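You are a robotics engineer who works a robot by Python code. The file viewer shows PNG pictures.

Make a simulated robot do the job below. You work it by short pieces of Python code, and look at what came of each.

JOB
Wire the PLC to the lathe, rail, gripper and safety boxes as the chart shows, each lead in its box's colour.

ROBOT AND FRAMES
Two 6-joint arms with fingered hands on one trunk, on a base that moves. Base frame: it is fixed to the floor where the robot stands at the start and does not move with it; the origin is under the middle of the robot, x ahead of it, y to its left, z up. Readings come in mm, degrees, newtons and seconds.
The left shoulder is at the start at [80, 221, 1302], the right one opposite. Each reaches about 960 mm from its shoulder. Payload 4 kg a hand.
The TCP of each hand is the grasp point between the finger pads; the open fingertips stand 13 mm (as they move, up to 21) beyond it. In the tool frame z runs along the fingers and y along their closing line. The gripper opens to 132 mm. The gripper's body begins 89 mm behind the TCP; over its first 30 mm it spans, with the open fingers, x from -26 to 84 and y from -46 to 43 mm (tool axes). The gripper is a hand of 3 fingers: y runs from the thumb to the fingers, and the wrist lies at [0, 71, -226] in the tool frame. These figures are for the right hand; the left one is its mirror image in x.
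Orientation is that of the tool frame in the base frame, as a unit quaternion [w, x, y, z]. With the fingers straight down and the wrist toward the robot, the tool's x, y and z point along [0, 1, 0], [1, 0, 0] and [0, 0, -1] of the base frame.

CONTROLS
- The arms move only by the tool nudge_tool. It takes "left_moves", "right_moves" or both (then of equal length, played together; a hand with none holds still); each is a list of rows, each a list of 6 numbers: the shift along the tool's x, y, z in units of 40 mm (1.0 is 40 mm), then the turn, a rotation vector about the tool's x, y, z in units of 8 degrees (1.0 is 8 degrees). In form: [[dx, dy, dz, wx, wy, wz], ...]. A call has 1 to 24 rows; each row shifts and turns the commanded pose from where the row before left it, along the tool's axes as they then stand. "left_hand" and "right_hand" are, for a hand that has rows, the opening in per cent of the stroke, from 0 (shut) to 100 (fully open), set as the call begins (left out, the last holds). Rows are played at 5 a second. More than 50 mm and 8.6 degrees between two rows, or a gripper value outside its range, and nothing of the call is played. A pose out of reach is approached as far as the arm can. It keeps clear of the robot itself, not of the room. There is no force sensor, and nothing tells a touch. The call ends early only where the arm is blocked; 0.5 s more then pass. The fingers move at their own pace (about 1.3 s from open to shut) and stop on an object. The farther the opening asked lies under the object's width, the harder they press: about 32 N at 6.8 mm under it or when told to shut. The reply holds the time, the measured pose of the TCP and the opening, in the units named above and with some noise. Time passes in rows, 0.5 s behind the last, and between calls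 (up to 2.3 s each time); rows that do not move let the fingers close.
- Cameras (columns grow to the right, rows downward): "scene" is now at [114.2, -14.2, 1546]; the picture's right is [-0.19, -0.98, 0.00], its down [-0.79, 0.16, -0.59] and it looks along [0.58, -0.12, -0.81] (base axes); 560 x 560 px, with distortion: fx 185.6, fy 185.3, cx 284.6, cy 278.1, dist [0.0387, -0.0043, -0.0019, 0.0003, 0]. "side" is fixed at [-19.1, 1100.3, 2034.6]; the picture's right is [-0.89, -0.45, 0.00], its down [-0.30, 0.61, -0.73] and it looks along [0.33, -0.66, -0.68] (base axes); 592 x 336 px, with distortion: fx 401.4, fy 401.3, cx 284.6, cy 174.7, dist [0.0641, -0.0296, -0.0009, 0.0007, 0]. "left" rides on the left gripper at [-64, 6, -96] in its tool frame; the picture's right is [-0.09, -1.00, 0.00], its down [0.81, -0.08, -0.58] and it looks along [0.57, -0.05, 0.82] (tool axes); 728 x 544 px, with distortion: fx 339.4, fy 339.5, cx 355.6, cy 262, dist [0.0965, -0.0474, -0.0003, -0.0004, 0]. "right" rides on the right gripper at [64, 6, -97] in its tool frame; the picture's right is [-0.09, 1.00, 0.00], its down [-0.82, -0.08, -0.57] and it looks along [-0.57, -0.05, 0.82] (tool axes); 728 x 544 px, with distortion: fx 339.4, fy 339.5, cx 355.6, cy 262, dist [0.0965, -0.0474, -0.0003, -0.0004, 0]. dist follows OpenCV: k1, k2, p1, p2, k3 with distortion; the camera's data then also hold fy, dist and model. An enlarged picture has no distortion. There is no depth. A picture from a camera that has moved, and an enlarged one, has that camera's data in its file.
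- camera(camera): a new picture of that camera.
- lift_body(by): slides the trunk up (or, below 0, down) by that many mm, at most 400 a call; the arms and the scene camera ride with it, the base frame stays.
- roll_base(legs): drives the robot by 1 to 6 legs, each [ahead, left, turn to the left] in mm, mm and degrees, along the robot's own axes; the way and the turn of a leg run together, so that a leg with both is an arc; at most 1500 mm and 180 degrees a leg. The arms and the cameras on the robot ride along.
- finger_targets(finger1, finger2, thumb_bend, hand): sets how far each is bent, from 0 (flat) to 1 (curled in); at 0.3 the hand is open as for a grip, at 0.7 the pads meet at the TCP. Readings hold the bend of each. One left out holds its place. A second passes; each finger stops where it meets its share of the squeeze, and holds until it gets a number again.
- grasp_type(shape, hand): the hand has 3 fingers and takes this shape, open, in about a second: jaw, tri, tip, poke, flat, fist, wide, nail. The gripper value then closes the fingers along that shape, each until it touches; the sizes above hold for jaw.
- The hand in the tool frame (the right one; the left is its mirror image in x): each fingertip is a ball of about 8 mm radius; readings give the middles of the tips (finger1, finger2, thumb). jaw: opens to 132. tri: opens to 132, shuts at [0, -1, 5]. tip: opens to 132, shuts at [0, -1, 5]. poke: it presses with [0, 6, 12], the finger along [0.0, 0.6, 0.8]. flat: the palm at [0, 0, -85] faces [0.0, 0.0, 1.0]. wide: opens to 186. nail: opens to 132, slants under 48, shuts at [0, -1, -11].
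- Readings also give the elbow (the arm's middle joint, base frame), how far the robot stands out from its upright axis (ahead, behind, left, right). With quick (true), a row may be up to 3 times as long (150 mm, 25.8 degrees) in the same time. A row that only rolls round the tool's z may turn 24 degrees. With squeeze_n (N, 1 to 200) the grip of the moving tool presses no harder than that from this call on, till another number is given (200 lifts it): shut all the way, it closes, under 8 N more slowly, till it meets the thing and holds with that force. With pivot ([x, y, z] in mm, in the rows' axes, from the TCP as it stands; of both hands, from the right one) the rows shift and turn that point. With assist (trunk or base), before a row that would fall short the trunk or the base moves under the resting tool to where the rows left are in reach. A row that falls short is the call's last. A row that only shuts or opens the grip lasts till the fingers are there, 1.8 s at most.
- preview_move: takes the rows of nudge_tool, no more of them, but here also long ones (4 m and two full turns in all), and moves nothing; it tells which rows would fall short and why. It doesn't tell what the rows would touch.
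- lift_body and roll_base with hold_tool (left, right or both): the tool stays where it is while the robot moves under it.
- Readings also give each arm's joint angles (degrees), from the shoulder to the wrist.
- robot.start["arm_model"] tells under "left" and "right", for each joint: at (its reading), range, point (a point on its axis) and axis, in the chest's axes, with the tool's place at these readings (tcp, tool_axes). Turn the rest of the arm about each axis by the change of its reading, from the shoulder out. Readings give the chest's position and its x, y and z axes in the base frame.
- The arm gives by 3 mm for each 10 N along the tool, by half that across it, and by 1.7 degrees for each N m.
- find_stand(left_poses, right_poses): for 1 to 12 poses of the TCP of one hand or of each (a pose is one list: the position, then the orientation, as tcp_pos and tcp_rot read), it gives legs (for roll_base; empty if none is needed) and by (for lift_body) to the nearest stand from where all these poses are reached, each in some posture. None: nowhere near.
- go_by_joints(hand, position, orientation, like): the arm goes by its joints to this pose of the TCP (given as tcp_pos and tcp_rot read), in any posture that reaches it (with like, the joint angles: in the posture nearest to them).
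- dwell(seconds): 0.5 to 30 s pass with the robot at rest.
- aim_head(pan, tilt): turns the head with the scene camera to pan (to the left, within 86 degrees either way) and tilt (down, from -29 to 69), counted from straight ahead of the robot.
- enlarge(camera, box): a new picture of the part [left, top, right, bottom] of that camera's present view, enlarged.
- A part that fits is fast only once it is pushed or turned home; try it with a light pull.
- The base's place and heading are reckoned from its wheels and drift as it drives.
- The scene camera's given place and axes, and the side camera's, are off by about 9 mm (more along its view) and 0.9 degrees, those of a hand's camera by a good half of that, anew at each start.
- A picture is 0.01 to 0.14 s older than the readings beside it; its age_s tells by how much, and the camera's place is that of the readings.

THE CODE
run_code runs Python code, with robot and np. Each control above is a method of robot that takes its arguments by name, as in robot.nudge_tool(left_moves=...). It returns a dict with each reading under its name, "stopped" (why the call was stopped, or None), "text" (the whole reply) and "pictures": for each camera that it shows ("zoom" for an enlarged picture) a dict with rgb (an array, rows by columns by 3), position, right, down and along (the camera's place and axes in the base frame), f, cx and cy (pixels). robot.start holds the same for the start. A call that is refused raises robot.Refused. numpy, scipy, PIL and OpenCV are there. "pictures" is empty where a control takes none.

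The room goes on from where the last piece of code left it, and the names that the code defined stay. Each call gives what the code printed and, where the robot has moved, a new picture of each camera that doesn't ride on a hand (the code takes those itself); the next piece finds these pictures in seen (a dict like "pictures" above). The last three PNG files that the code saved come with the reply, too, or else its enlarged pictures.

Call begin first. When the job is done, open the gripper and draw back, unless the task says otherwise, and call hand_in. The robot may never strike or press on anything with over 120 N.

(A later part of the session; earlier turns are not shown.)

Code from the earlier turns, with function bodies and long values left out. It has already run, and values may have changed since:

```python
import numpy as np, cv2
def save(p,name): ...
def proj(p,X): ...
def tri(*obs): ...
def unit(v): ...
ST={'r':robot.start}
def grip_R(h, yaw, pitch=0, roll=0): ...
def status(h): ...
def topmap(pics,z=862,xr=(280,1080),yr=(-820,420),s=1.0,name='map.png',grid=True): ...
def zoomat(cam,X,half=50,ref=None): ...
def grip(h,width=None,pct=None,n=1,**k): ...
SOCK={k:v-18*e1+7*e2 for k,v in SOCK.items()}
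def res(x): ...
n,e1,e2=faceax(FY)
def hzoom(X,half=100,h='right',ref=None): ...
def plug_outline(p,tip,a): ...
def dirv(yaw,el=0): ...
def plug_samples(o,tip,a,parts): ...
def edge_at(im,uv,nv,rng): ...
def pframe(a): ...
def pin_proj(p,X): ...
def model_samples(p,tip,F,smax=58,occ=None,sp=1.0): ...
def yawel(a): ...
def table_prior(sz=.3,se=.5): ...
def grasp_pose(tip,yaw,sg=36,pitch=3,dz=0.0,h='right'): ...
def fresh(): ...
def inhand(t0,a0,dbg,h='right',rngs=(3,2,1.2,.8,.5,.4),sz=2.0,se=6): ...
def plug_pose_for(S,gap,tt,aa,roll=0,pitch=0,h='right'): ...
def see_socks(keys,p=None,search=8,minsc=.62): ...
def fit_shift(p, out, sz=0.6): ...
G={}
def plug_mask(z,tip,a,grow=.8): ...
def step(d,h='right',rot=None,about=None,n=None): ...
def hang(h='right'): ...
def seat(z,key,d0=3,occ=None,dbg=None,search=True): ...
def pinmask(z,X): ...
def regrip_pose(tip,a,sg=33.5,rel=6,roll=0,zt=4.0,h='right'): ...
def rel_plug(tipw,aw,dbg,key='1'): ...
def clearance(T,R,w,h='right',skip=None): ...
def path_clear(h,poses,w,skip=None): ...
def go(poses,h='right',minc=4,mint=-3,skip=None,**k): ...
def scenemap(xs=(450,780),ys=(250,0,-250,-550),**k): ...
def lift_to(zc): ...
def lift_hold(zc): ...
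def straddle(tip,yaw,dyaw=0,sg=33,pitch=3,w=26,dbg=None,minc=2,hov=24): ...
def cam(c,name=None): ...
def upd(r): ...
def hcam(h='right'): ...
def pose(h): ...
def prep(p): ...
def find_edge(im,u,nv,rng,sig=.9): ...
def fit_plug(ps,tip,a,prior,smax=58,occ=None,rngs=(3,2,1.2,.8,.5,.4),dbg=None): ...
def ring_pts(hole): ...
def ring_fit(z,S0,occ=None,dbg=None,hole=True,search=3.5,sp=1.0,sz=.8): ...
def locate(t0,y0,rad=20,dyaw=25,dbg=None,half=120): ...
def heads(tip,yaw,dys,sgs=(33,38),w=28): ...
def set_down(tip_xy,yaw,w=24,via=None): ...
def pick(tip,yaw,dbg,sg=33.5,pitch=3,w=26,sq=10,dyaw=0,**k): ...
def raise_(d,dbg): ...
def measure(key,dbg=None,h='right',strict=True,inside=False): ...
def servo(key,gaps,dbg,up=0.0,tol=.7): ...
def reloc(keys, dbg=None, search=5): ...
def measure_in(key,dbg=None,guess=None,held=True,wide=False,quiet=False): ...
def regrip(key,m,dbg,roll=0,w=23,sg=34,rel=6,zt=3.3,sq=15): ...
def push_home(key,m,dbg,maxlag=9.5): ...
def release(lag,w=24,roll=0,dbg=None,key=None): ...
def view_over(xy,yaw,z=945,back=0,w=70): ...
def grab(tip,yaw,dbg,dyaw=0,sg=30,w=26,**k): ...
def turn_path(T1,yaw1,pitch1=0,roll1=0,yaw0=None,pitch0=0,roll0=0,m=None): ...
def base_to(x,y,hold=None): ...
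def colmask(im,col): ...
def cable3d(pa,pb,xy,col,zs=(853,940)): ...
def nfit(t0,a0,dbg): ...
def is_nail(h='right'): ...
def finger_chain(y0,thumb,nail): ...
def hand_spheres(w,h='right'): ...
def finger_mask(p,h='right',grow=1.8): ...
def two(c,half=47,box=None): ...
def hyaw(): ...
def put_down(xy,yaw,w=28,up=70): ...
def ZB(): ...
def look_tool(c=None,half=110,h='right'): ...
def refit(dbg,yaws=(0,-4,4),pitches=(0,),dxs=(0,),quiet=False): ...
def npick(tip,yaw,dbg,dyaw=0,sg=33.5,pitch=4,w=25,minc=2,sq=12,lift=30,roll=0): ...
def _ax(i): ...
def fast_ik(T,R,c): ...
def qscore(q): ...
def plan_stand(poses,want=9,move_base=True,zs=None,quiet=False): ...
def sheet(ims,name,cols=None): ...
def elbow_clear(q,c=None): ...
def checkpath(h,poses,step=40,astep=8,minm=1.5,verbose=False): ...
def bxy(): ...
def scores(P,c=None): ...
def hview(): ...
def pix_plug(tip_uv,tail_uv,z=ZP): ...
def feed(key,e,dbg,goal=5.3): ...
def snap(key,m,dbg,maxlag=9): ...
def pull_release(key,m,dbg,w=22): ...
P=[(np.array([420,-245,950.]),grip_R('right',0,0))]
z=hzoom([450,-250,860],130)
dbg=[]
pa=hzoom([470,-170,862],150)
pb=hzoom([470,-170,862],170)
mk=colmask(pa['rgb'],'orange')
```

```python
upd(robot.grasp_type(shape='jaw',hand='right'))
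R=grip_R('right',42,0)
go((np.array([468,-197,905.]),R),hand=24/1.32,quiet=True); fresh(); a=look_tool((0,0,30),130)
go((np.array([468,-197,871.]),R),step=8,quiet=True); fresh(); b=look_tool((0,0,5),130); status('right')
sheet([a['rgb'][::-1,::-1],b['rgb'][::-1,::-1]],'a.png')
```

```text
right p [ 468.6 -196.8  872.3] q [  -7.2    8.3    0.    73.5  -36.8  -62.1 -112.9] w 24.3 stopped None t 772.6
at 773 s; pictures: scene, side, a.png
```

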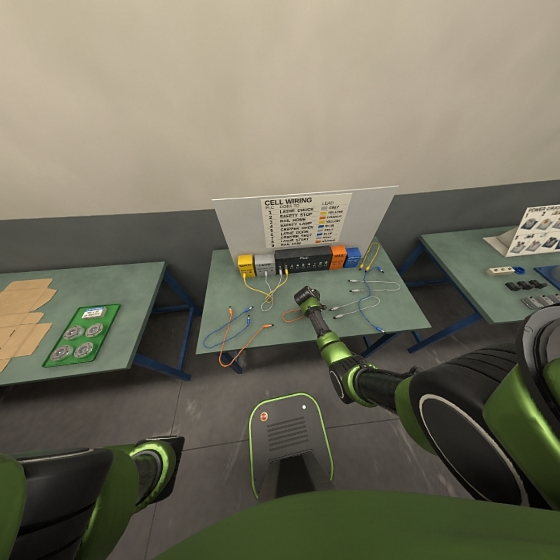

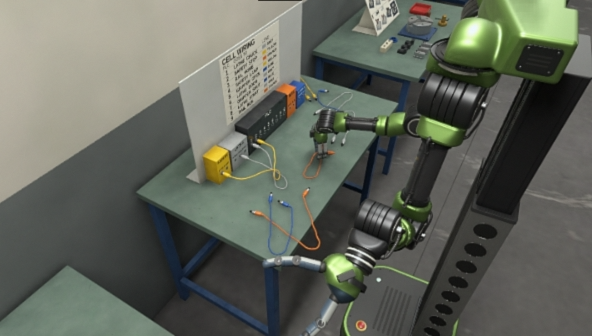

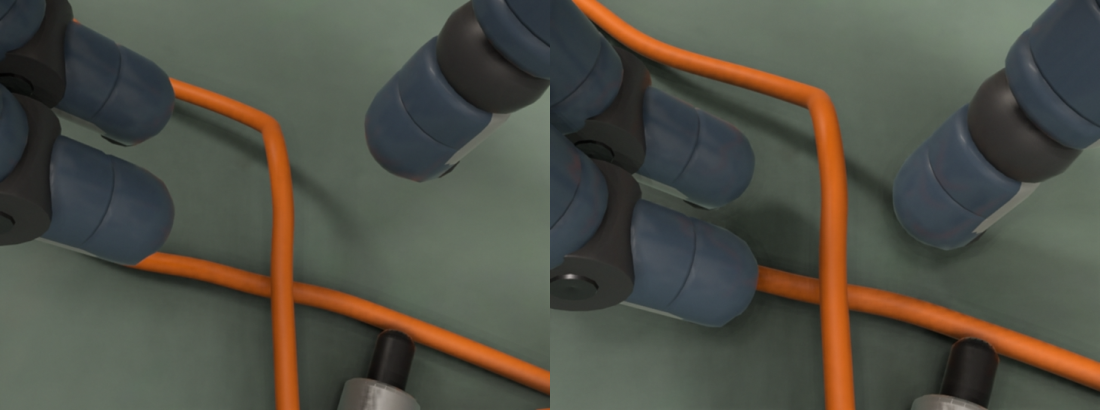

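```python
s=728/550; f=lambda u,v:(727-u*s,543-v*s)
K,r=tri((a,f(271,124)),(b,f(272,97))); print(K,r)
zc=min(max(K[2]-1,864.5),870)
T,R=pose('right'); go((np.array([T[0],T[1],zc+3.5]),R),step=5,quiet=True)
grip('right',pct=0,squeeze_n=8,n=1); fresh(); c1=look_tool((0,0,5),130)
T,R=pose('right'); go((T+[0,0,45],R),step=8,quiet=True); fresh(); c2=look_tool((0,0,5),200); status('right')
sheet([c1['rgb'][::-1,::-1],c2['rgb'][::-1,::-1]],'a.png')
```

```text
[ 483.7 -184.2  873.2] [0.7, 0.7]
right w 0.2 bend [0.7, 0.71, 0.7] tips [[11.9, 6.7, 7.0], [-11.9, 3.0, 6.7], [-0.5, -8.0, 5.8]]
right p [ 468.3 -196.5  918.1] q [  -7.2    7.     0.    83.2  -34.6  -68.8 -118.2] w 0.2 stopped None t 777.7
at 778 s; pictures: scene, side, a.png
```

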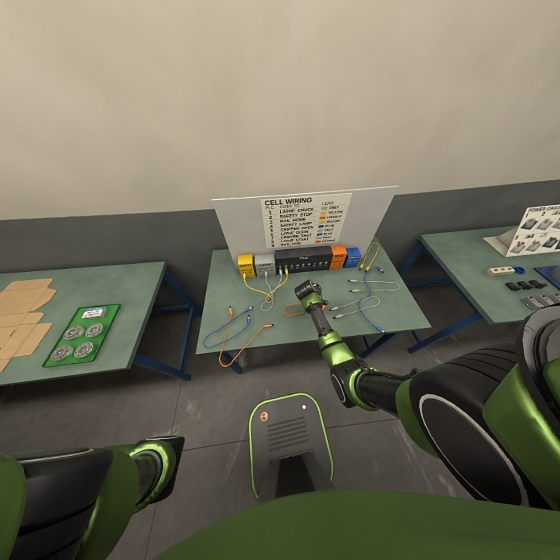

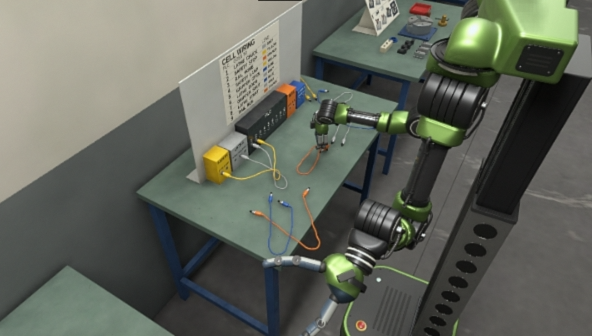

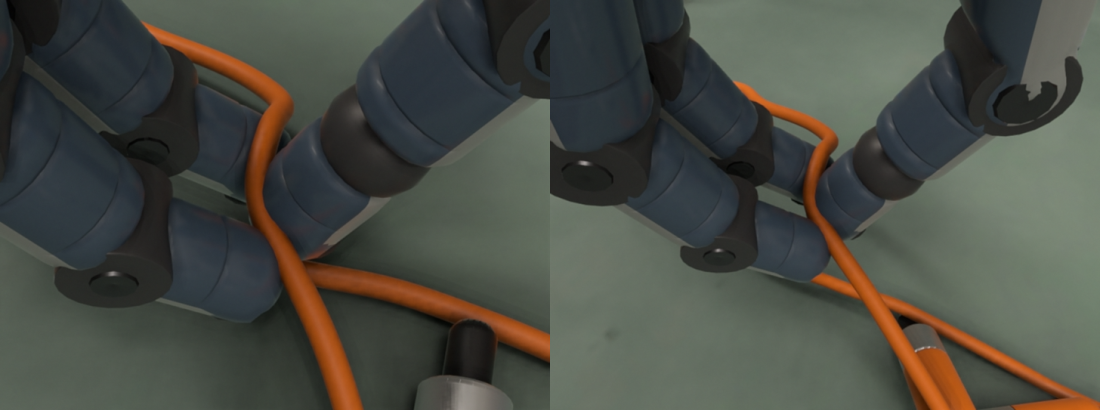

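```python
P=[(np.array([490,-215,1000.]),grip_R('right',35,5)),(np.array([530,-245,1150.]),grip_R('right',25,18))]; scores(P); go(P,step=14,quiet=True); fresh()
sheet(two([500,-230,980],55)+[hview()],'a.png',2)
```

```text
[ 490. -215. 1000.] (array([  -3.,    9.,    0.,   94.,  -32.,  -78., -120.]), np.float64(31.1), 298)
[ 530. -245. 1150.] (array([   2.,   16.,    0.,  109.,  -28.,  -91., -120.]), np.float64(22.5), 305)
at 783 s; pictures: scene, side, a.png
```

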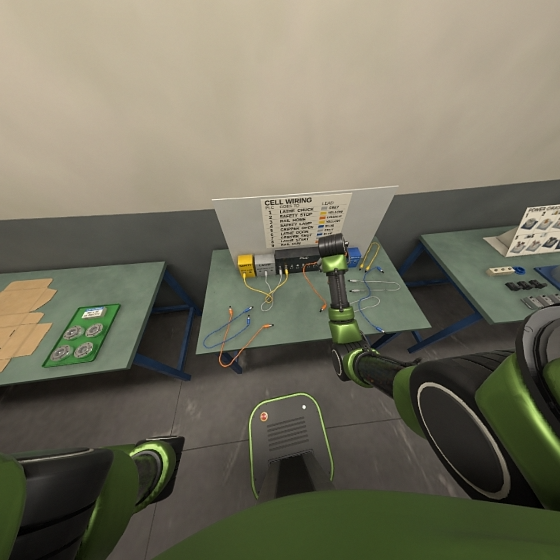

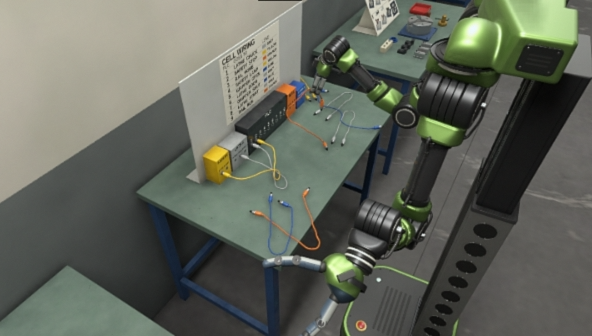

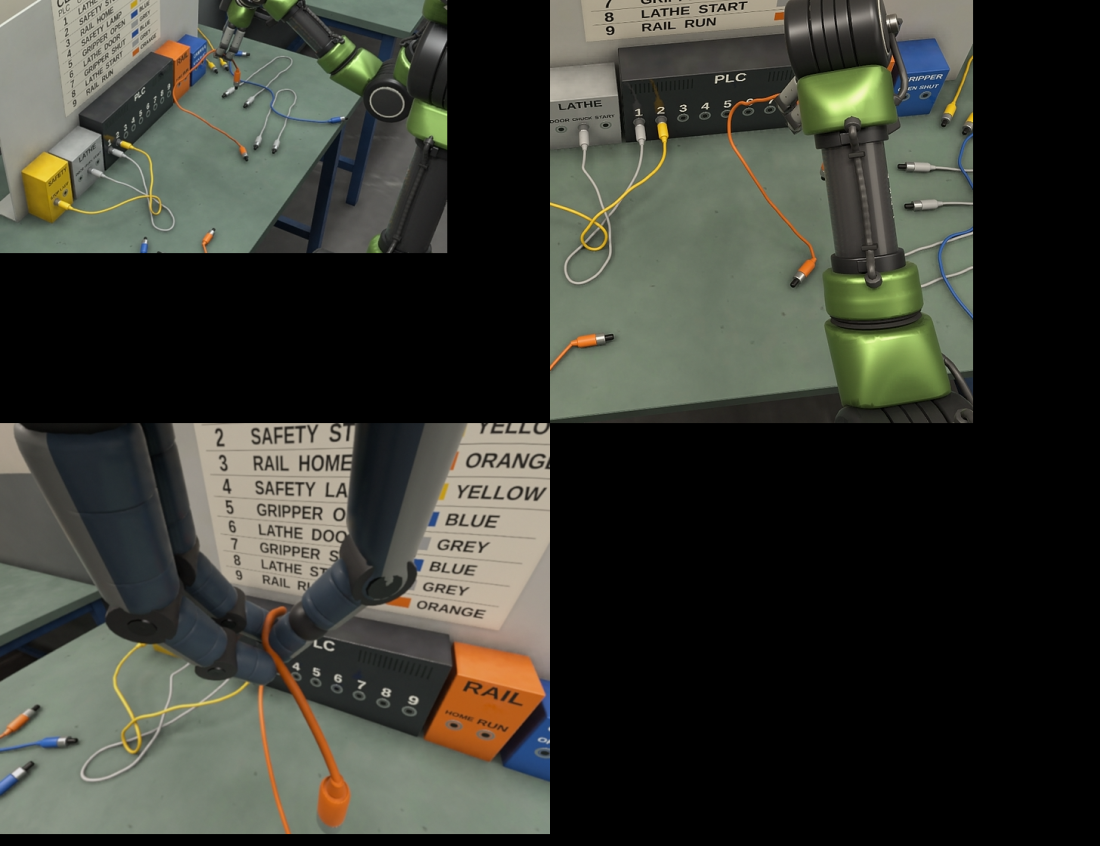

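```python
P=[(np.array([560,-270,1260.]),grip_R('right',10,30)),(np.array([600,-300,1345.]),grip_R('right',-5,42))]; scores(P); go(P,step=12,quiet=True); upd(robot.dwell(seconds=2))
sheet(two([560,-280,1020],60)+[hview()],'a.png',2)
```

```text
[ 560. -270. 1260.] (array([   3.,   24.,    0.,  115.,  -33.,  -99., -110.]), np.float64(15.7), 307)
[ 600. -300. 1345.] (array([   3.,   32.,    0.,  113.,  -43., -101.,  -98.]), np.float64(13.9), 325)
at 789 s; pictures: scene, side, a.png
```

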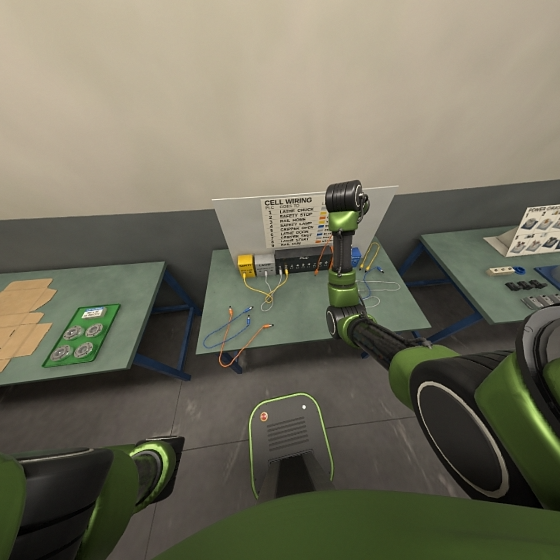

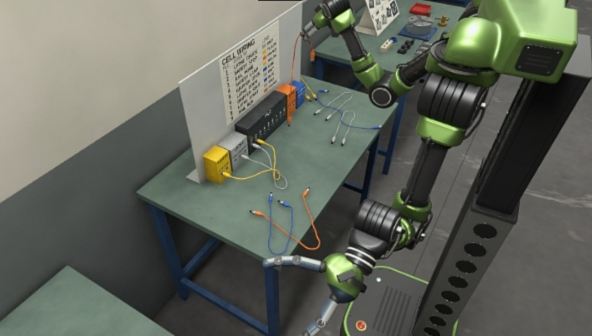

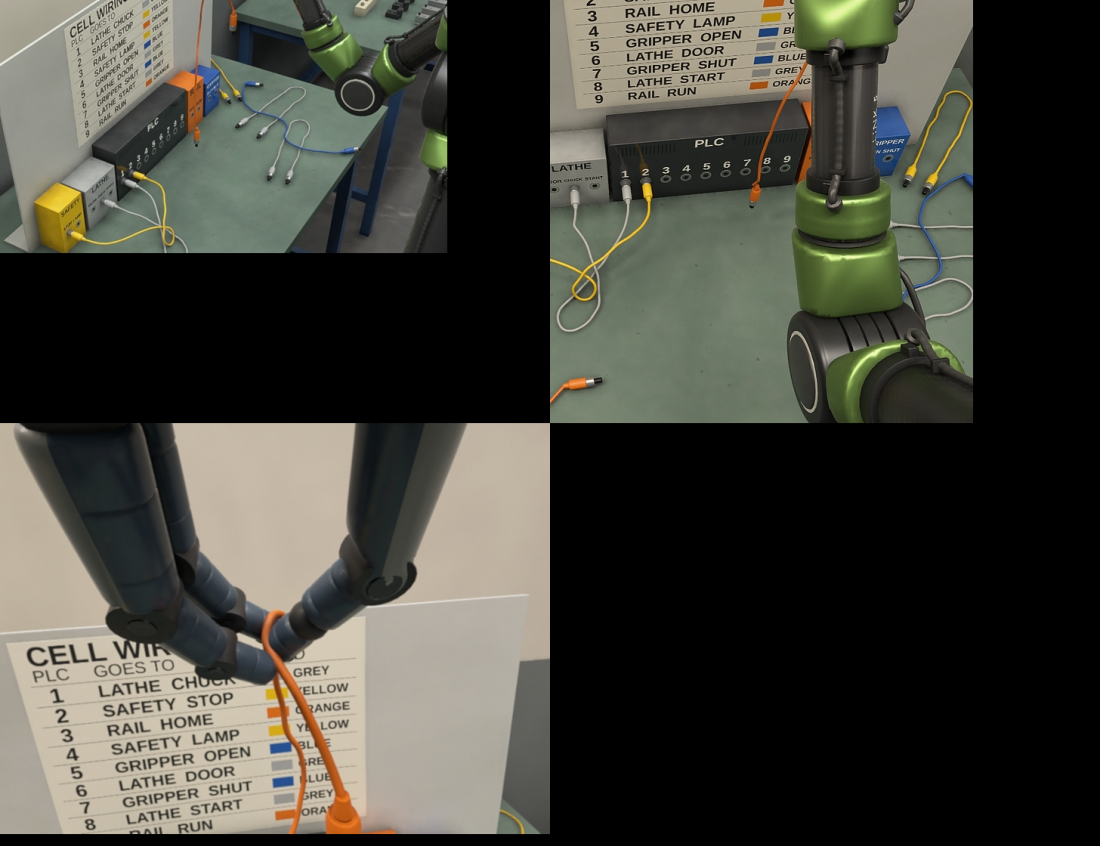

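```python
print(tri((seen['scene'],(316,275)),(seen['side'],(289.5,125))))
P=[(np.array([600,-320,1305.]),grip_R('right',-5,38)),(np.array([545,-310,1250.]),grip_R('right',0,32)),(np.array([490,-280,1160.]),grip_R('right',10,22)),(np.array([470,-240,1070.]),grip_R('right',20,12))]; scores(P); go(P,step=12,quiet=True); fresh()
sheet(two([540,-250,920],50)+[hview()],'a.png',2)
```

```text
(array([ 659.3, -309.1,  907.9]), [2.4, 2.4])
[ 600. -320. 1305.] (array([  5.,  30.,   0., 110., -40., -99., -98.]), np.float64(16.0), 320)
[ 545. -310. 1250.] (array([   6.,   21.,    0.,  116.,  -37.,  -99., -104.]), np.float64(15.6), 306)
[ 490. -280. 1160.] (array([   5.,   10.,    0.,  118.,  -34.,  -95., -110.]), np.float64(17.5), 313)
[ 470. -240. 1070.] (array([  -1.,    6.,    0.,  109.,  -34.,  -89., -113.]), np.float64(22.9), 323)
at 800 s; pictures: scene, side, a.png
```

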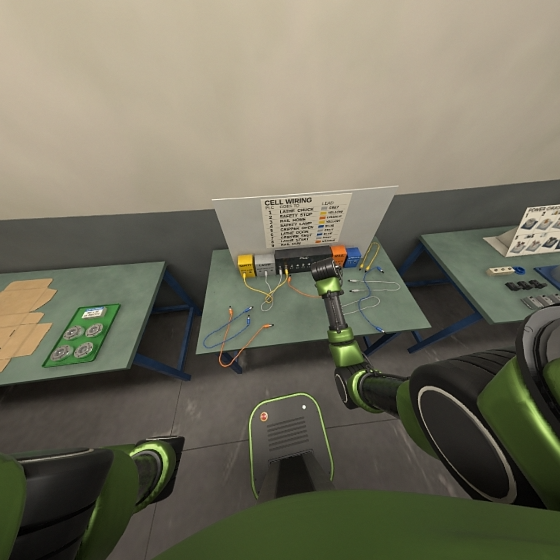

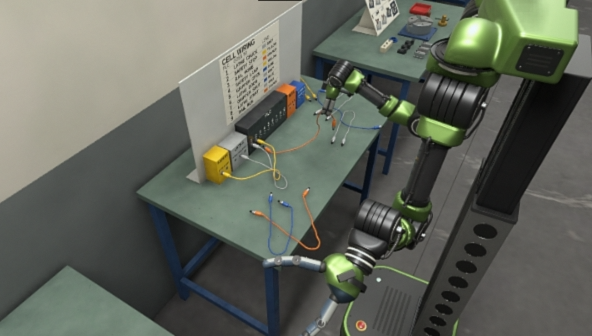

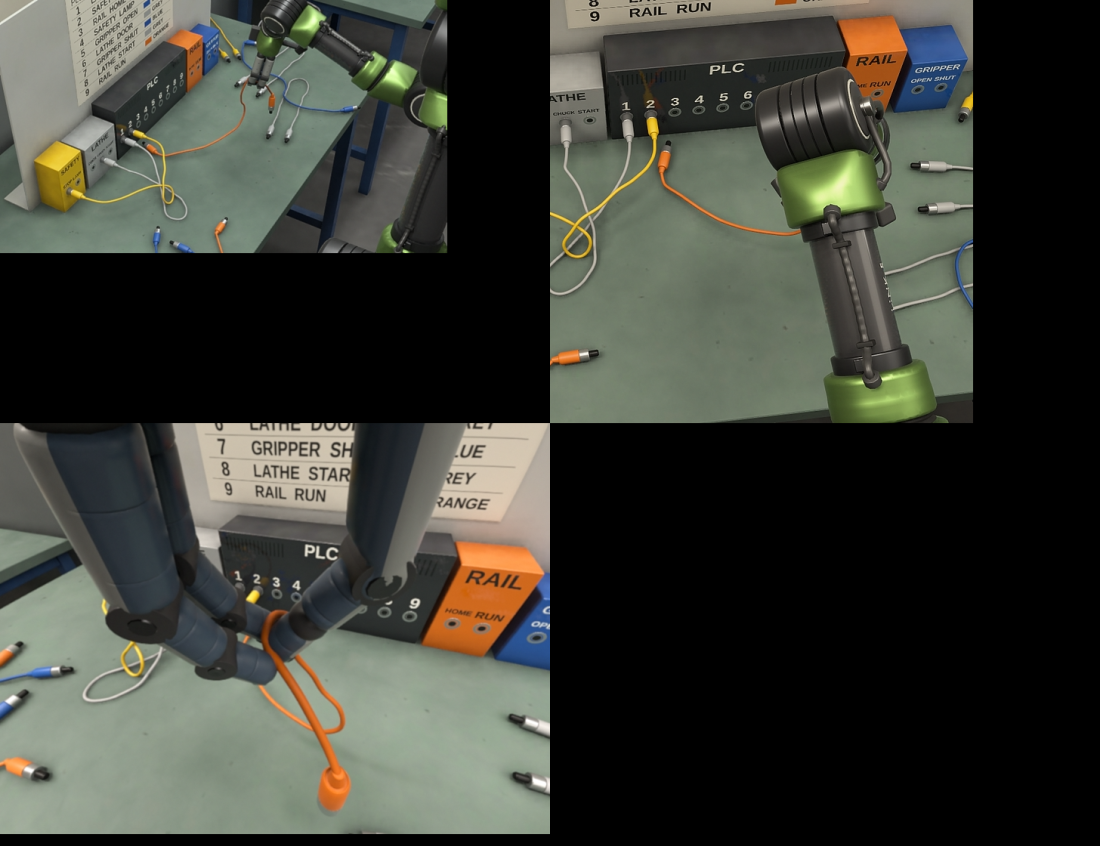

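```python
base_to(-160,-20); fresh()
P=[(np.array([410,-320,1130.]),grip_R('right',10,20))]; scores(P); go(P,step=12,quiet=True); fresh()
sheet(two([540,-250,920],45)+[hview()],'a.png',2)
```

```text
base [-162.6, -18.4, 0.2] None
[ 410. -320. 1130.] (array([   4.,    9.,    0.,  115.,  -34.,  -93., -108.]), np.float64(19.4), 361)
at 808 s; pictures: scene, side, a.png
```

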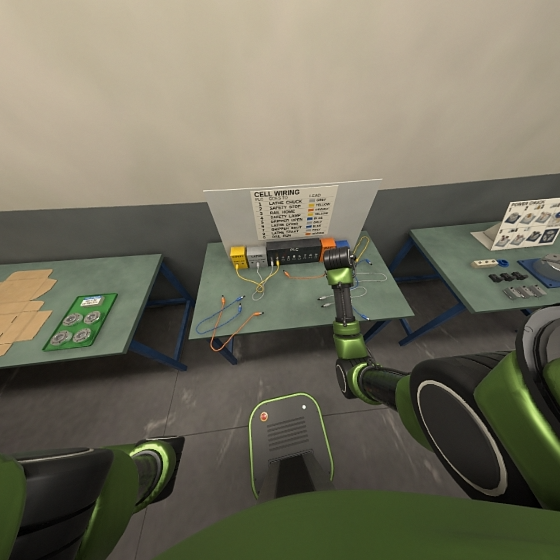

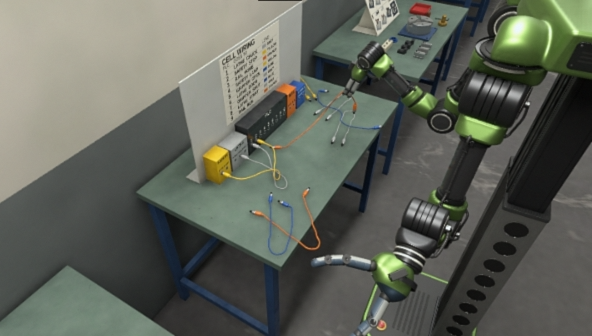

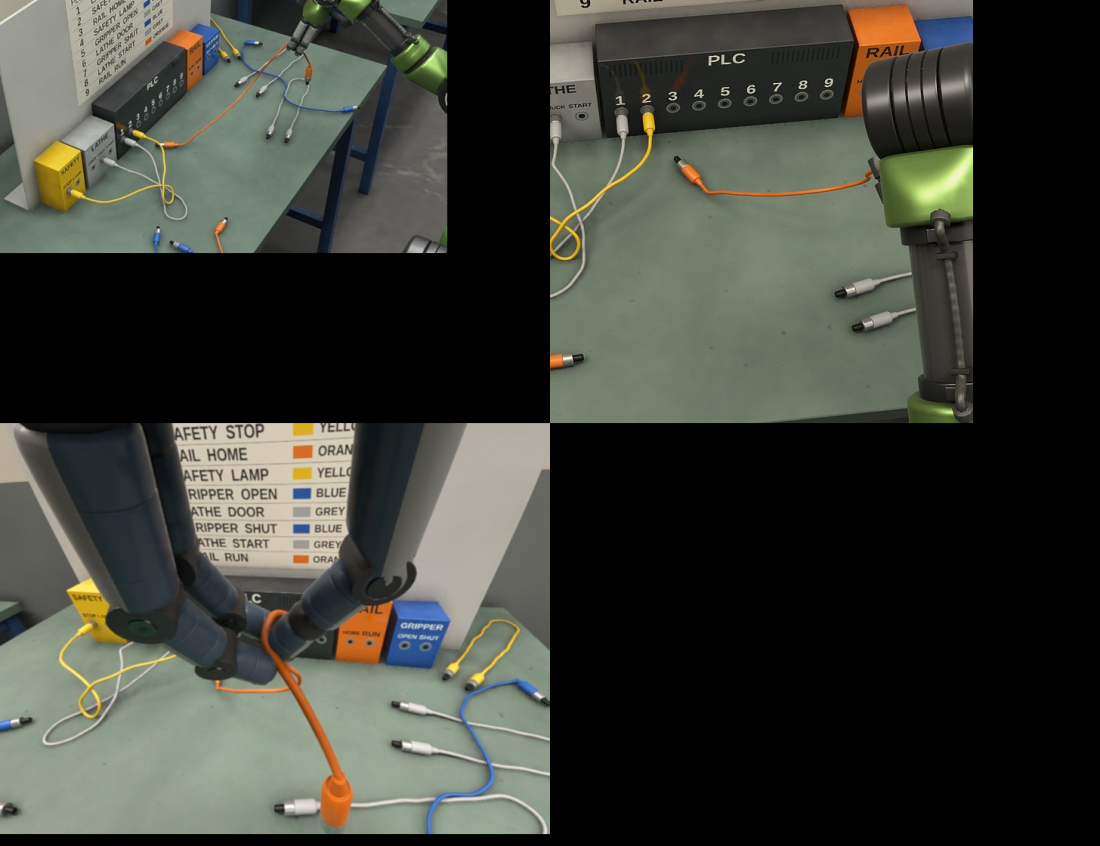

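```python
P=[(np.array([375,-335,1185.]),grip_R('right',10,28))]; scores(P); go(P,step=12,quiet=True); fresh()
ims=two([540,-250,920],45)
P=[(np.array([400,-270,1080.]),grip_R('right',10,14)),(np.array([440,-200,1000.]),grip_R('right',10,5))]; scores(P); go(P,step=12,quiet=True); fresh()
sheet(ims+two([540,-250,920],45)+[hview()],'a.png',2)
```

```text
[ 375. -335. 1185.] (array([   8.,    4.,    0.,  129.,  -30.,  -94., -110.]), np.float64(10.8), 377)
[ 400. -270. 1080.] (array([  -4.,    8.,    0.,  108.,  -39.,  -96., -102.]), np.float64(19.3), 354)
[ 440. -200. 1000.] (array([-12.,  18.,   0.,  81., -40., -95., -91.]), np.float64(20.2), 312)
at 817 s; pictures: scene, side, a.png
```

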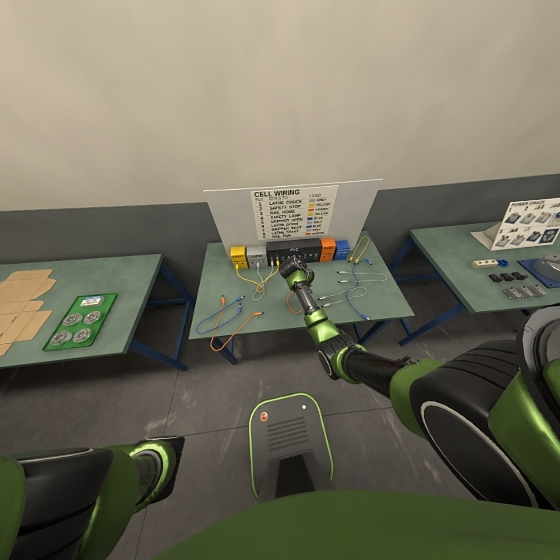

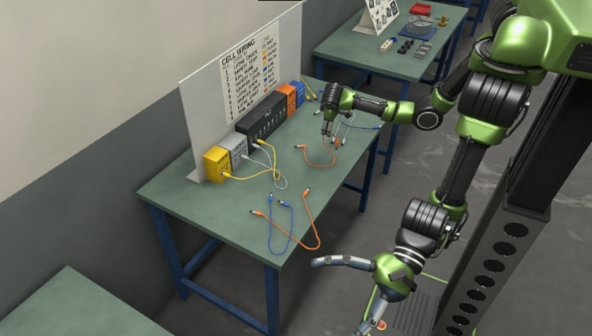

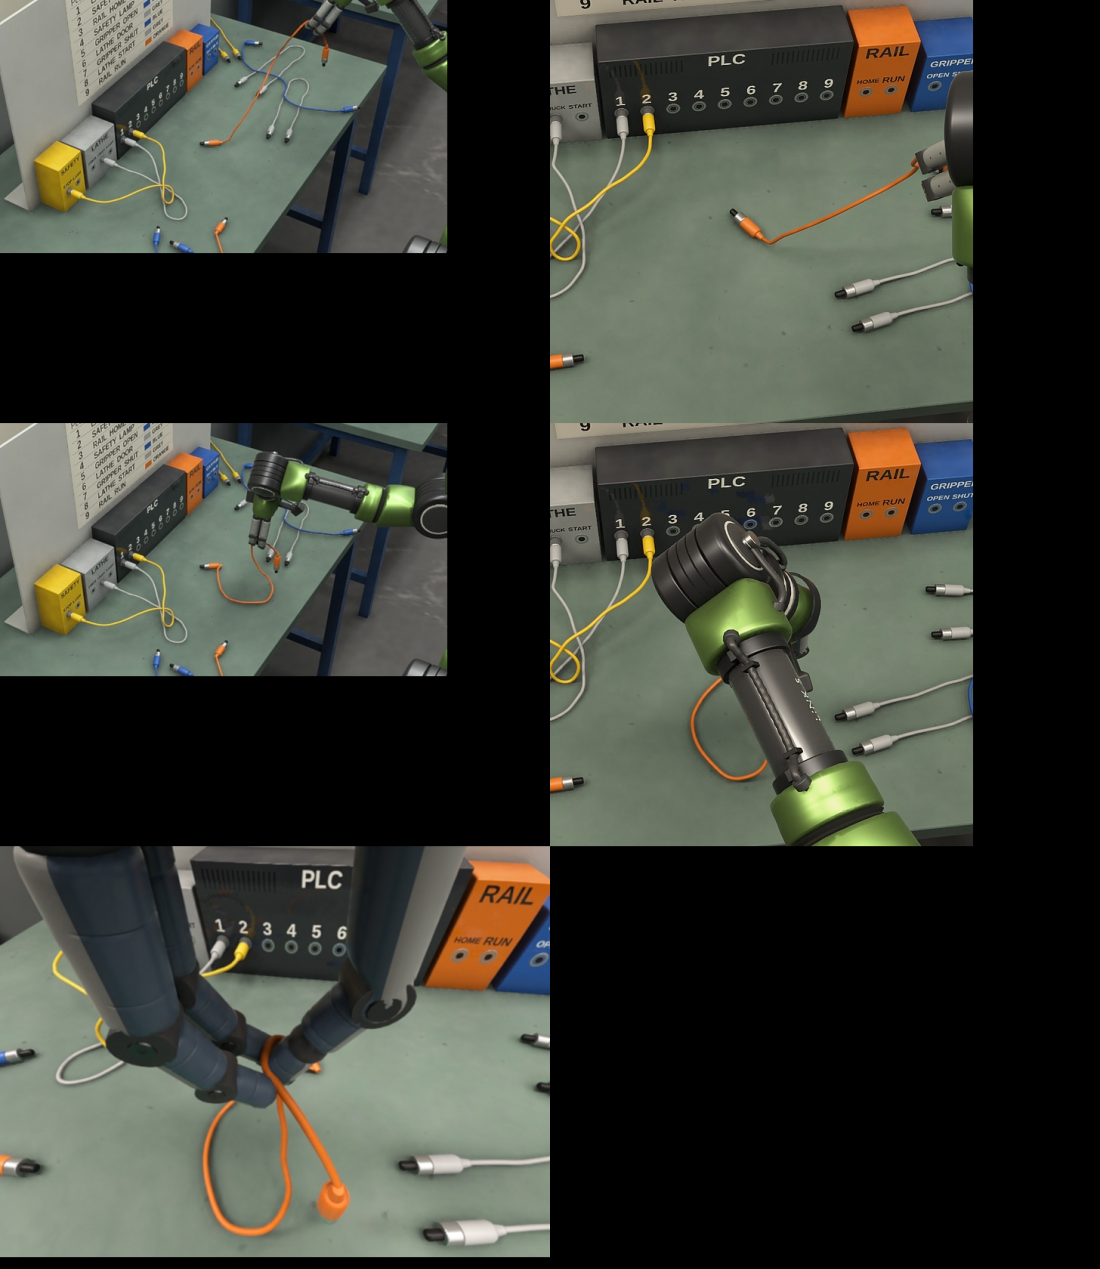

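```python
P=[(np.array([520,-300,1000.]),grip_R('right',65,4)),(np.array([525,-310,955.]),grip_R('right',75,0)),(np.array([510,-285,905.]),grip_R('right',80,0)),(np.array([505,-275,876.]),grip_R('right',80,0))]; scores(P); go(P,step=12,quiet=True); fresh()
sheet(two([540,-280,880],40)+[hview()],'a.png',2)
```

```text
[ 520. -300. 1000.] (array([   5.,   24.,    0.,   73.,  -12.,  -58., -156.]), np.float64(9.6), 317)
[ 525. -310.  955.] (array([   6.,   26.,    0.,   63.,   -8.,  -49., -168.]), np.float64(2.6), 290)
[ 510. -285.  905.] (array([   4.,   24.,    0.,   56.,   -6.,  -41., -171.]), np.float64(0.7), 255)
[ 505. -275.  876.] (array([   3.,   25.,    0.,   50.,   -8.,  -36., -168.]), np.float64(2.4), 237)
low margin 1.2267998140778786 [   2.9   25.2    0.    49.9   -8.   -35.6 -168. ]
Traceback (most recent call last):
  File "code153", line 1, in <module>
    P=[(np.array([520,-300,1000.]),grip_R('right',65,4)),(np.array([525,-310,955.]),grip_R('right',75,0)),(np.array([510,-285,905.]),grip_R('right',80,0)),(np.array([505,-275,876.]),grip_R('right',80,0))]; scores(P); go(P,step=12,quiet=True); fresh()
                                                                                                                                                                                                                         ~~^^^^^^^^^^^^^^^^^^^^^^
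RuntimeError: path not reachable
at 817 s; pictures: none, as the robot has not moved
```

```python
P=[(np.array([540,-300,1000.]),grip_R('right',55,4)),(np.array([545,-310,955.]),grip_R('right',65,0)),(np.array([535,-290,905.]),grip_R('right',70,0)),(np.array([525,-283,876.]),grip_R('right',70,0))]; scores(P); go(P,step=12,quiet=True); fresh()
sheet(two([540,-280,880],40)+[hview()],'a.png',2)
```

```text
[ 540. -300. 1000.] (array([   4.,   28.,    0.,   67.,  -20.,  -59., -142.]), np.float64(17.8), 321)
[ 545. -310.  955.] (array([   4.,   30.,    0.,   55.,  -18.,  -49., -152.]), np.float64(12.0), 296)
[ 535. -290.  905.] (array([   3.,   31.,    0.,   46.,  -17.,  -39., -153.]), np.float64(11.3), 263)
[ 525. -283.  876.] (array([   2.,   31.,    0.,   40.,  -20.,  -34., -149.]), np.float64(9.9), 244)
at 824 s; pictures: scene, side, a.png
```

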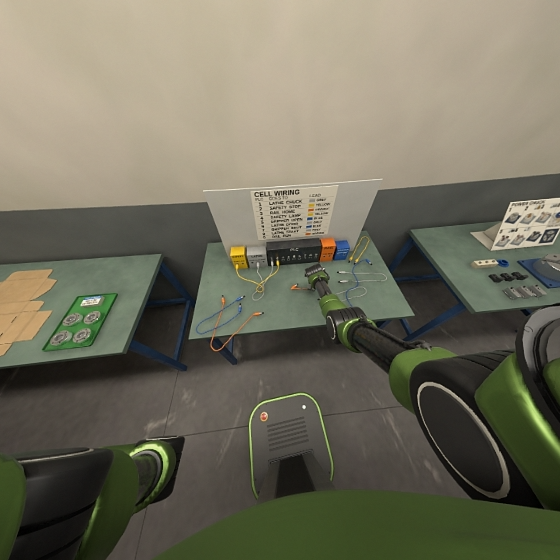

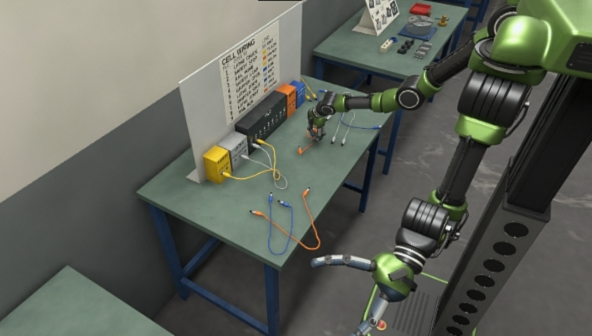

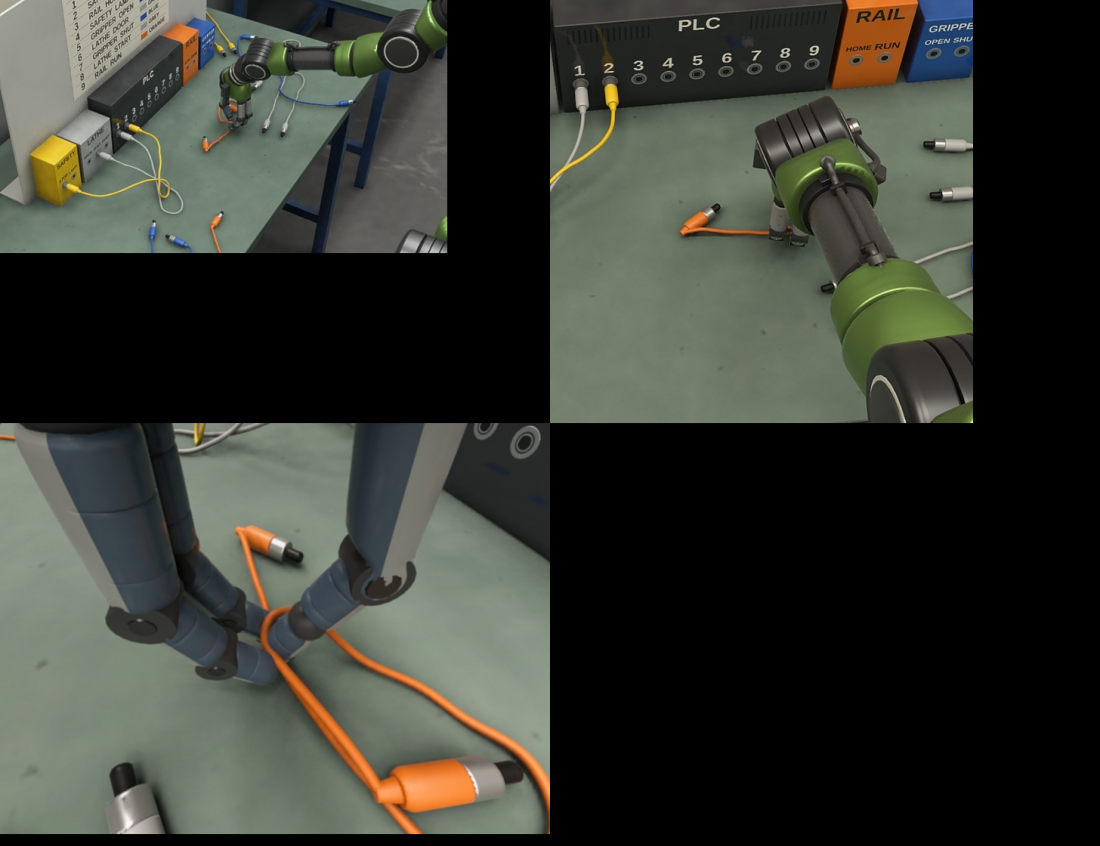

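```python
grip('right',45); fresh(); T,R=pose('right')
go([(T+[0,0,40],R),(np.array([490,-290,975.]),grip_R('right',10,0))],step=12,quiet=True); grip('right',120); fresh()
topmap([hcam()],z=858,xr=(420,700),yr=(-520,-120),s=2.5,name='a.png'); save(hview(),'b.png')
```

```text
right w 44.8 bend [0.57, 0.56, 0.56] tips [[12.3, 30.6, 5.6], [-12.9, 29.5, 5.3], [-0.5, -31.2, 3.9]]
right w 118.6 bend [0.34, 0.33, 0.34] tips [[11.8, 66.9, 5.4], [-11.9, 67.9, 5.5], [0.7, -69.9, 4.5]]
at 833 s; pictures: scene, side, a.png, b.png
```

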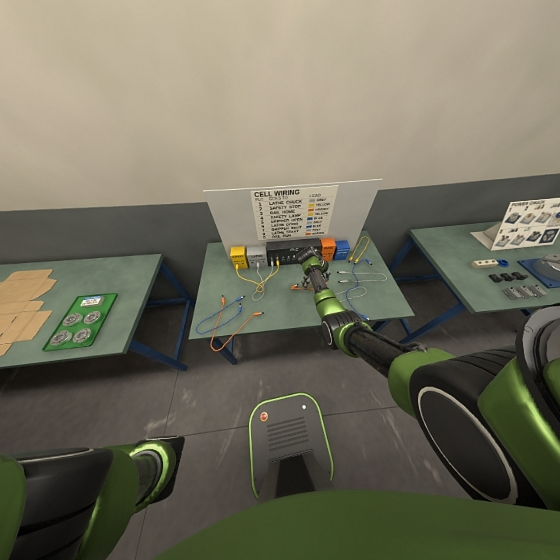

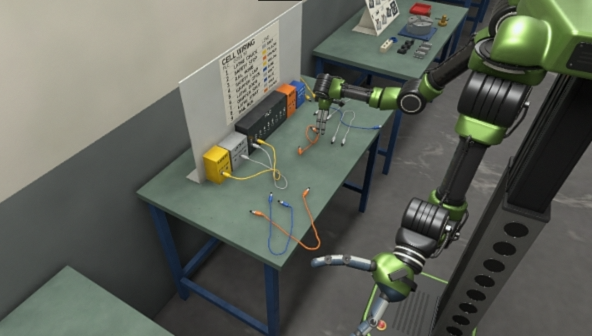

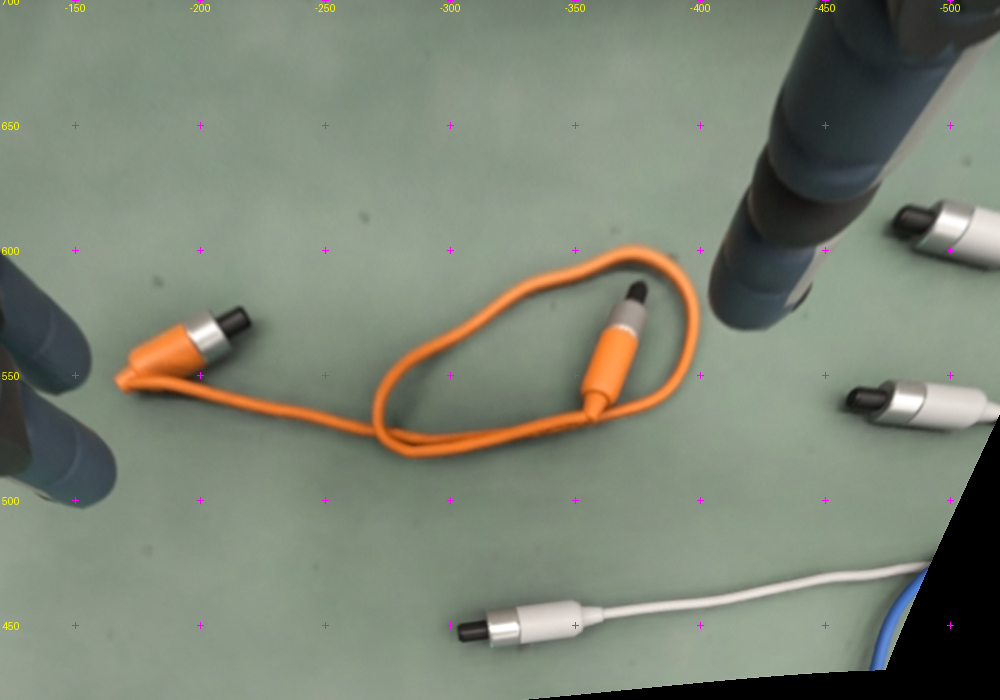

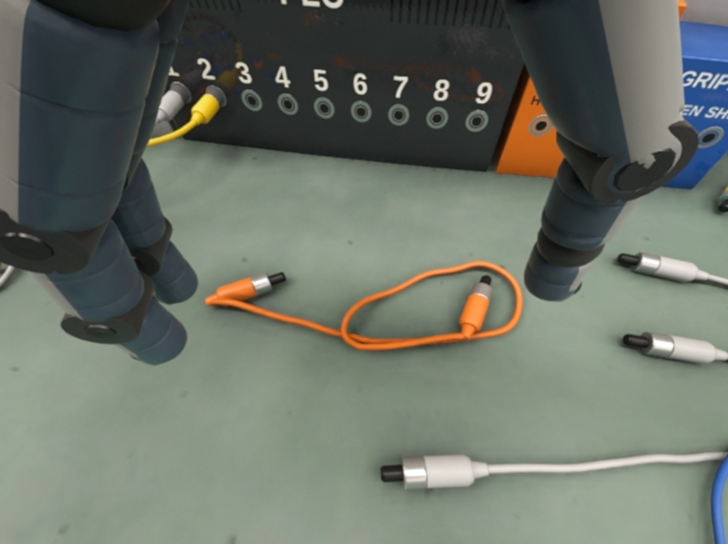

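```python
upd(robot.grasp_type(shape='nail',hand='right'))
TT,AA=np.array([-35.5,0,-7.]),unit([-1,0,.07])
def ins_poses(k,roll):
    Pi,Ri=plug_pose_for(SOCK[k],18,TT,AA,roll); return [(Pi,Ri),(Pi+n*30,Ri),(Pi-n*60+[0,0,20],Ri),(Pi+n*20-Ri[:,2]*40,Ri)]
def pick_poses(xy,yaw,pitch=5):
    R=grip_R('right',yaw,pitch); T=np.array([xy[0],xy[1],849.])-dirv(yaw)*35; return [(T,R),(T+[0,0,80],R)]
st=plan_stand(ins_poses('HOME',0)+ins_poses('3',30)+pick_poses((586,-376),-20),want=12)
go((np.array([400,-290,1060.]),grip_R('right',0,10)),quiet=True)
base_to(st[0],st[1]); lift_to(st[2]); fresh(); status('right')
go((np.array([535,-357,915.]),grip_R('right',-20,5)),hand=21/1.32,quiet=True); fresh()
save(hview(),'a.png')
```

```text
stand [  70.   -18.5 1520.    14.4]
base [75.9, -18.7, 0.1] None
right p [ 635.9 -290.9 1030.8] q [  -2.5   10.8    0.   101.5  -41.2 -101.   -96.1] w 130.1 stopped None t 839.7
at 842 s; pictures: scene, side, a.png
```

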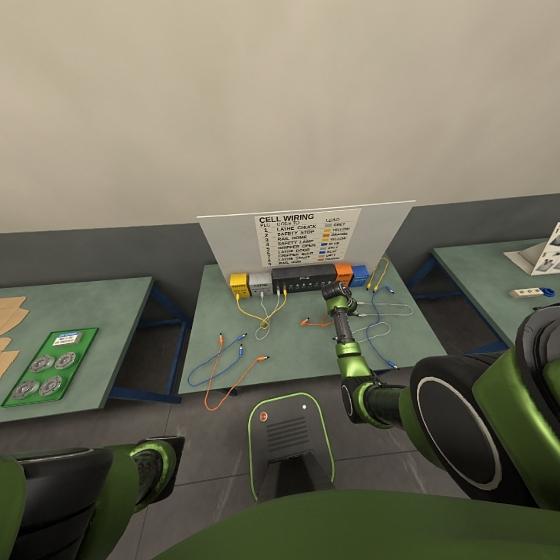

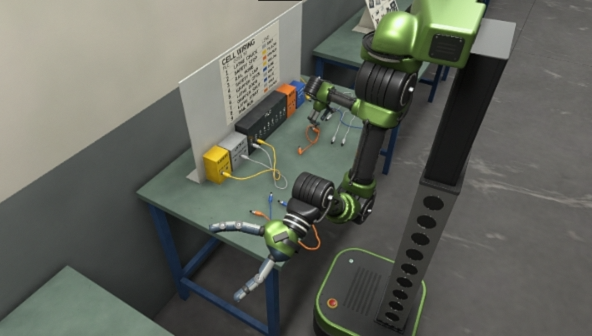

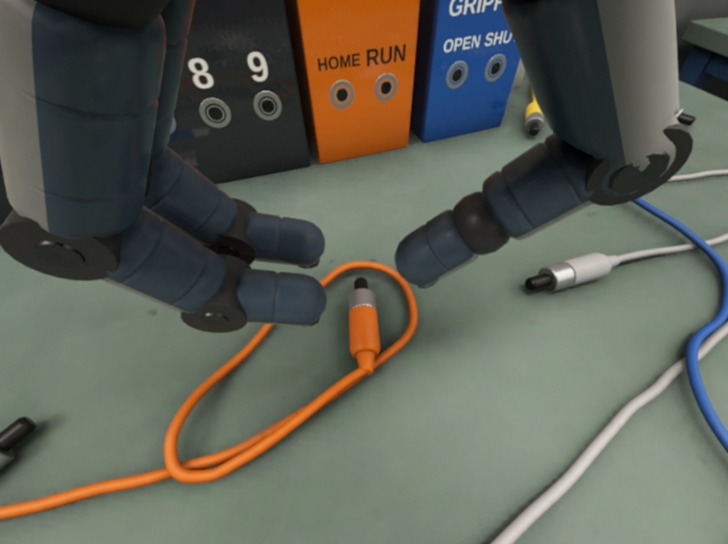

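```python
t,y=pix_plug((361,279),(368,370)); dbg=[]
t,y=locate(t,y,rad=8,dyaw=10,dbg=dbg)
try: npick(t,y,dbg,sg=34,pitch=4.5,sq=13,w=21.5)
finally: sheet(dbg+[hview()],'a.png',2)
```

```text
pix [ 585.6 -377.8  859.5] -21 len 57
plug [ 585.9 -377.2  859.4] yaw -21.2 sc 1.86 inl 0.95 gap 142.0
in hand: tip [-33.2  -6.6  -5.7] axis [ -2.8 -10.4] yaw -6.5 pitch 8.0 inl 0.71 w 10.4
at 851 s; pictures: scene, side, a.png
```

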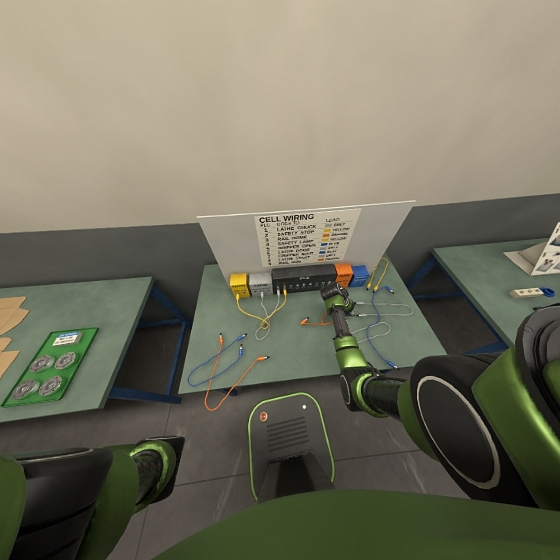

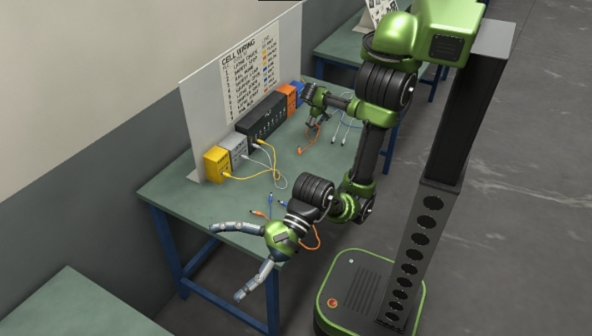

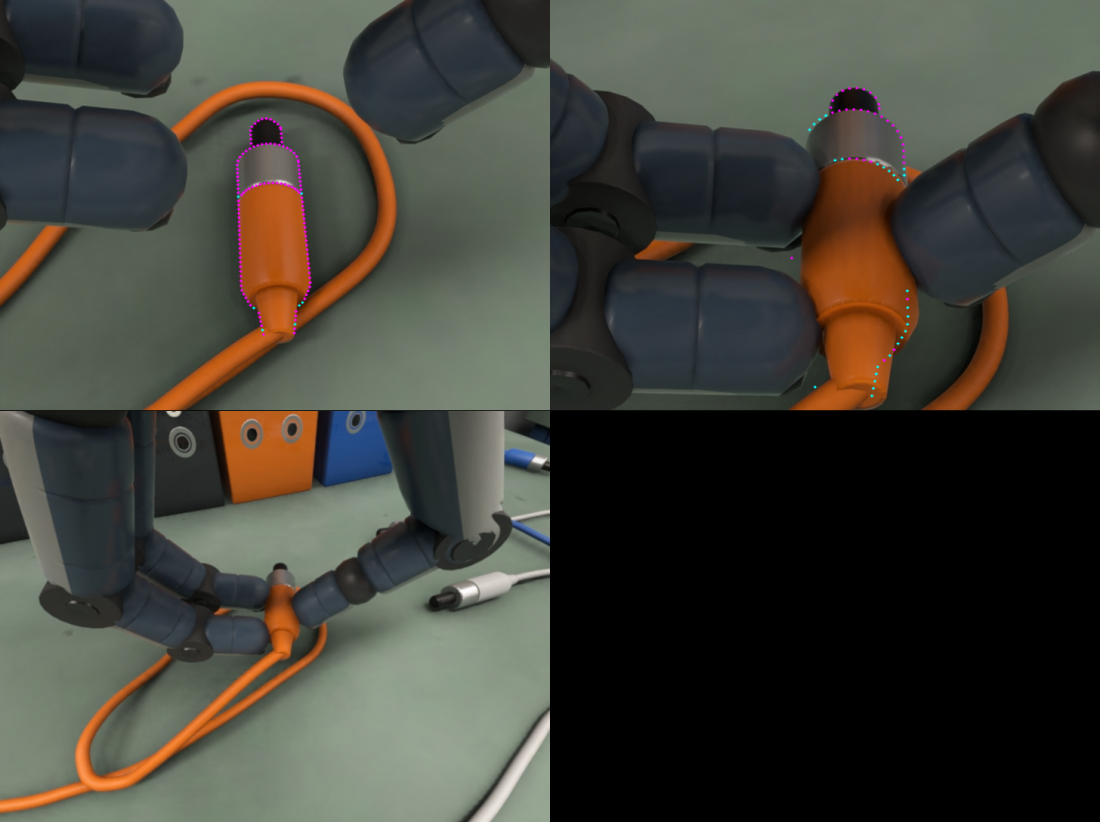

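```python
src='''
def refit(dbg,yaws=(0,-4,4),pitches=(0,),dxs=(0,),quiet=False):
    T,R=pose('right'); tt,aa=G['tt'],G['aa']; sx=np.sign(aa[0]); z=look_tool((8*sx,0,ZB())); oc=finger_mask(z); best=None; c0=tt-aa*(tt[0]/aa[0]); s0=abs(tt[0]/aa[0])
    ft=np.array(ST['r']['right_fingertips']); ym=(ft[:2,1].mean()+ft[2,1])/2
    def pr(t,a):
        t_=R.T@(t-T); a_=R.T@a; c=t_-a_*(t_[0]/a_[0])
        return np.array([(c[2]-ZB()-.8)/1.5,np.degrees(a_[2]-aa[2])/5])
    starts=[(tt,aa)]
    for yw,pi,dx in [(y,p_,d) for y in yaws for p_ in pitches for d in dxs]:
        a0=unit([aa[0],np.radians(yw),aa[2]+np.radians(pi)]); starts.append((np.array([0,ym,c0[2]])+a0*(s0+dx),a0))
    for t0,a0 in starts:
        d=[]; t,a,inl=fit_plug(z,T+R@t0,R@a0,pr,occ=oc,dbg=d)
        if d and (best is None or inl>best[2]): best=(t,a,inl,d[0])
        if inl>.92: break
    t,a,inl,im=best; dbg.append(im); tt,aa=R.T@(t-T),R.T@a; c=tt-aa*(tt[0]/aa[0])
    if inl>.6: G.update(tt=tt,aa=aa)
    if not quiet: print('in hand: tip',tt,'axis',c[1:],'yaw %.1f pitch %.1f'%(np.degrees(aa[1]),np.degrees(aa[2])),'inl %.2f'%inl,'w',ST['r']['right_grip_width'])
    return inl
'''
open('lib26.py','w').write(src); exec(src)
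dbg=[]; refit(dbg,(0,-4,4),(0,-3))
go((np.array([560,-350,960.]),grip_R('right',-15,8)),step=14,quiet=True)
lift_to(1575); base_to(0,-18); fresh()
P=[(np.array([560,-300,1180.]),grip_R('right',0,22)),(np.array([610,-280,1385.]),grip_R('right',10,45))]; scores(P); go(P,step=14,quiet=True); upd(robot.dwell(seconds=1.5)); refit(dbg)
sheet(two([580,-260,1020],60)+dbg,'a.png',2)
```

```text
in hand: tip [-34.9  -6.4  -4.3] axis [-3.8 -9. ] yaw -4.3 pitch 7.7 inl 0.94 w 10.4
base [6.6, -19.8, -0.1] None
[ 560. -300. 1180.] (array([  -2.,    9.,    0.,  118.,  -42., -103.,  -99.]), np.float64(12.4), 298)
[ 610. -280. 1385.] (array([  -0.,   24.,    0.,  132.,  -34., -104., -107.]), np.float64(8.7), 313)
in hand: tip [-35.1  -6.5  -4.3] axis [-3.7 -8.8] yaw -4.6 pitch 7.3 inl 0.96 w 10.3
at 866 s; pictures: scene, side, a.png
```

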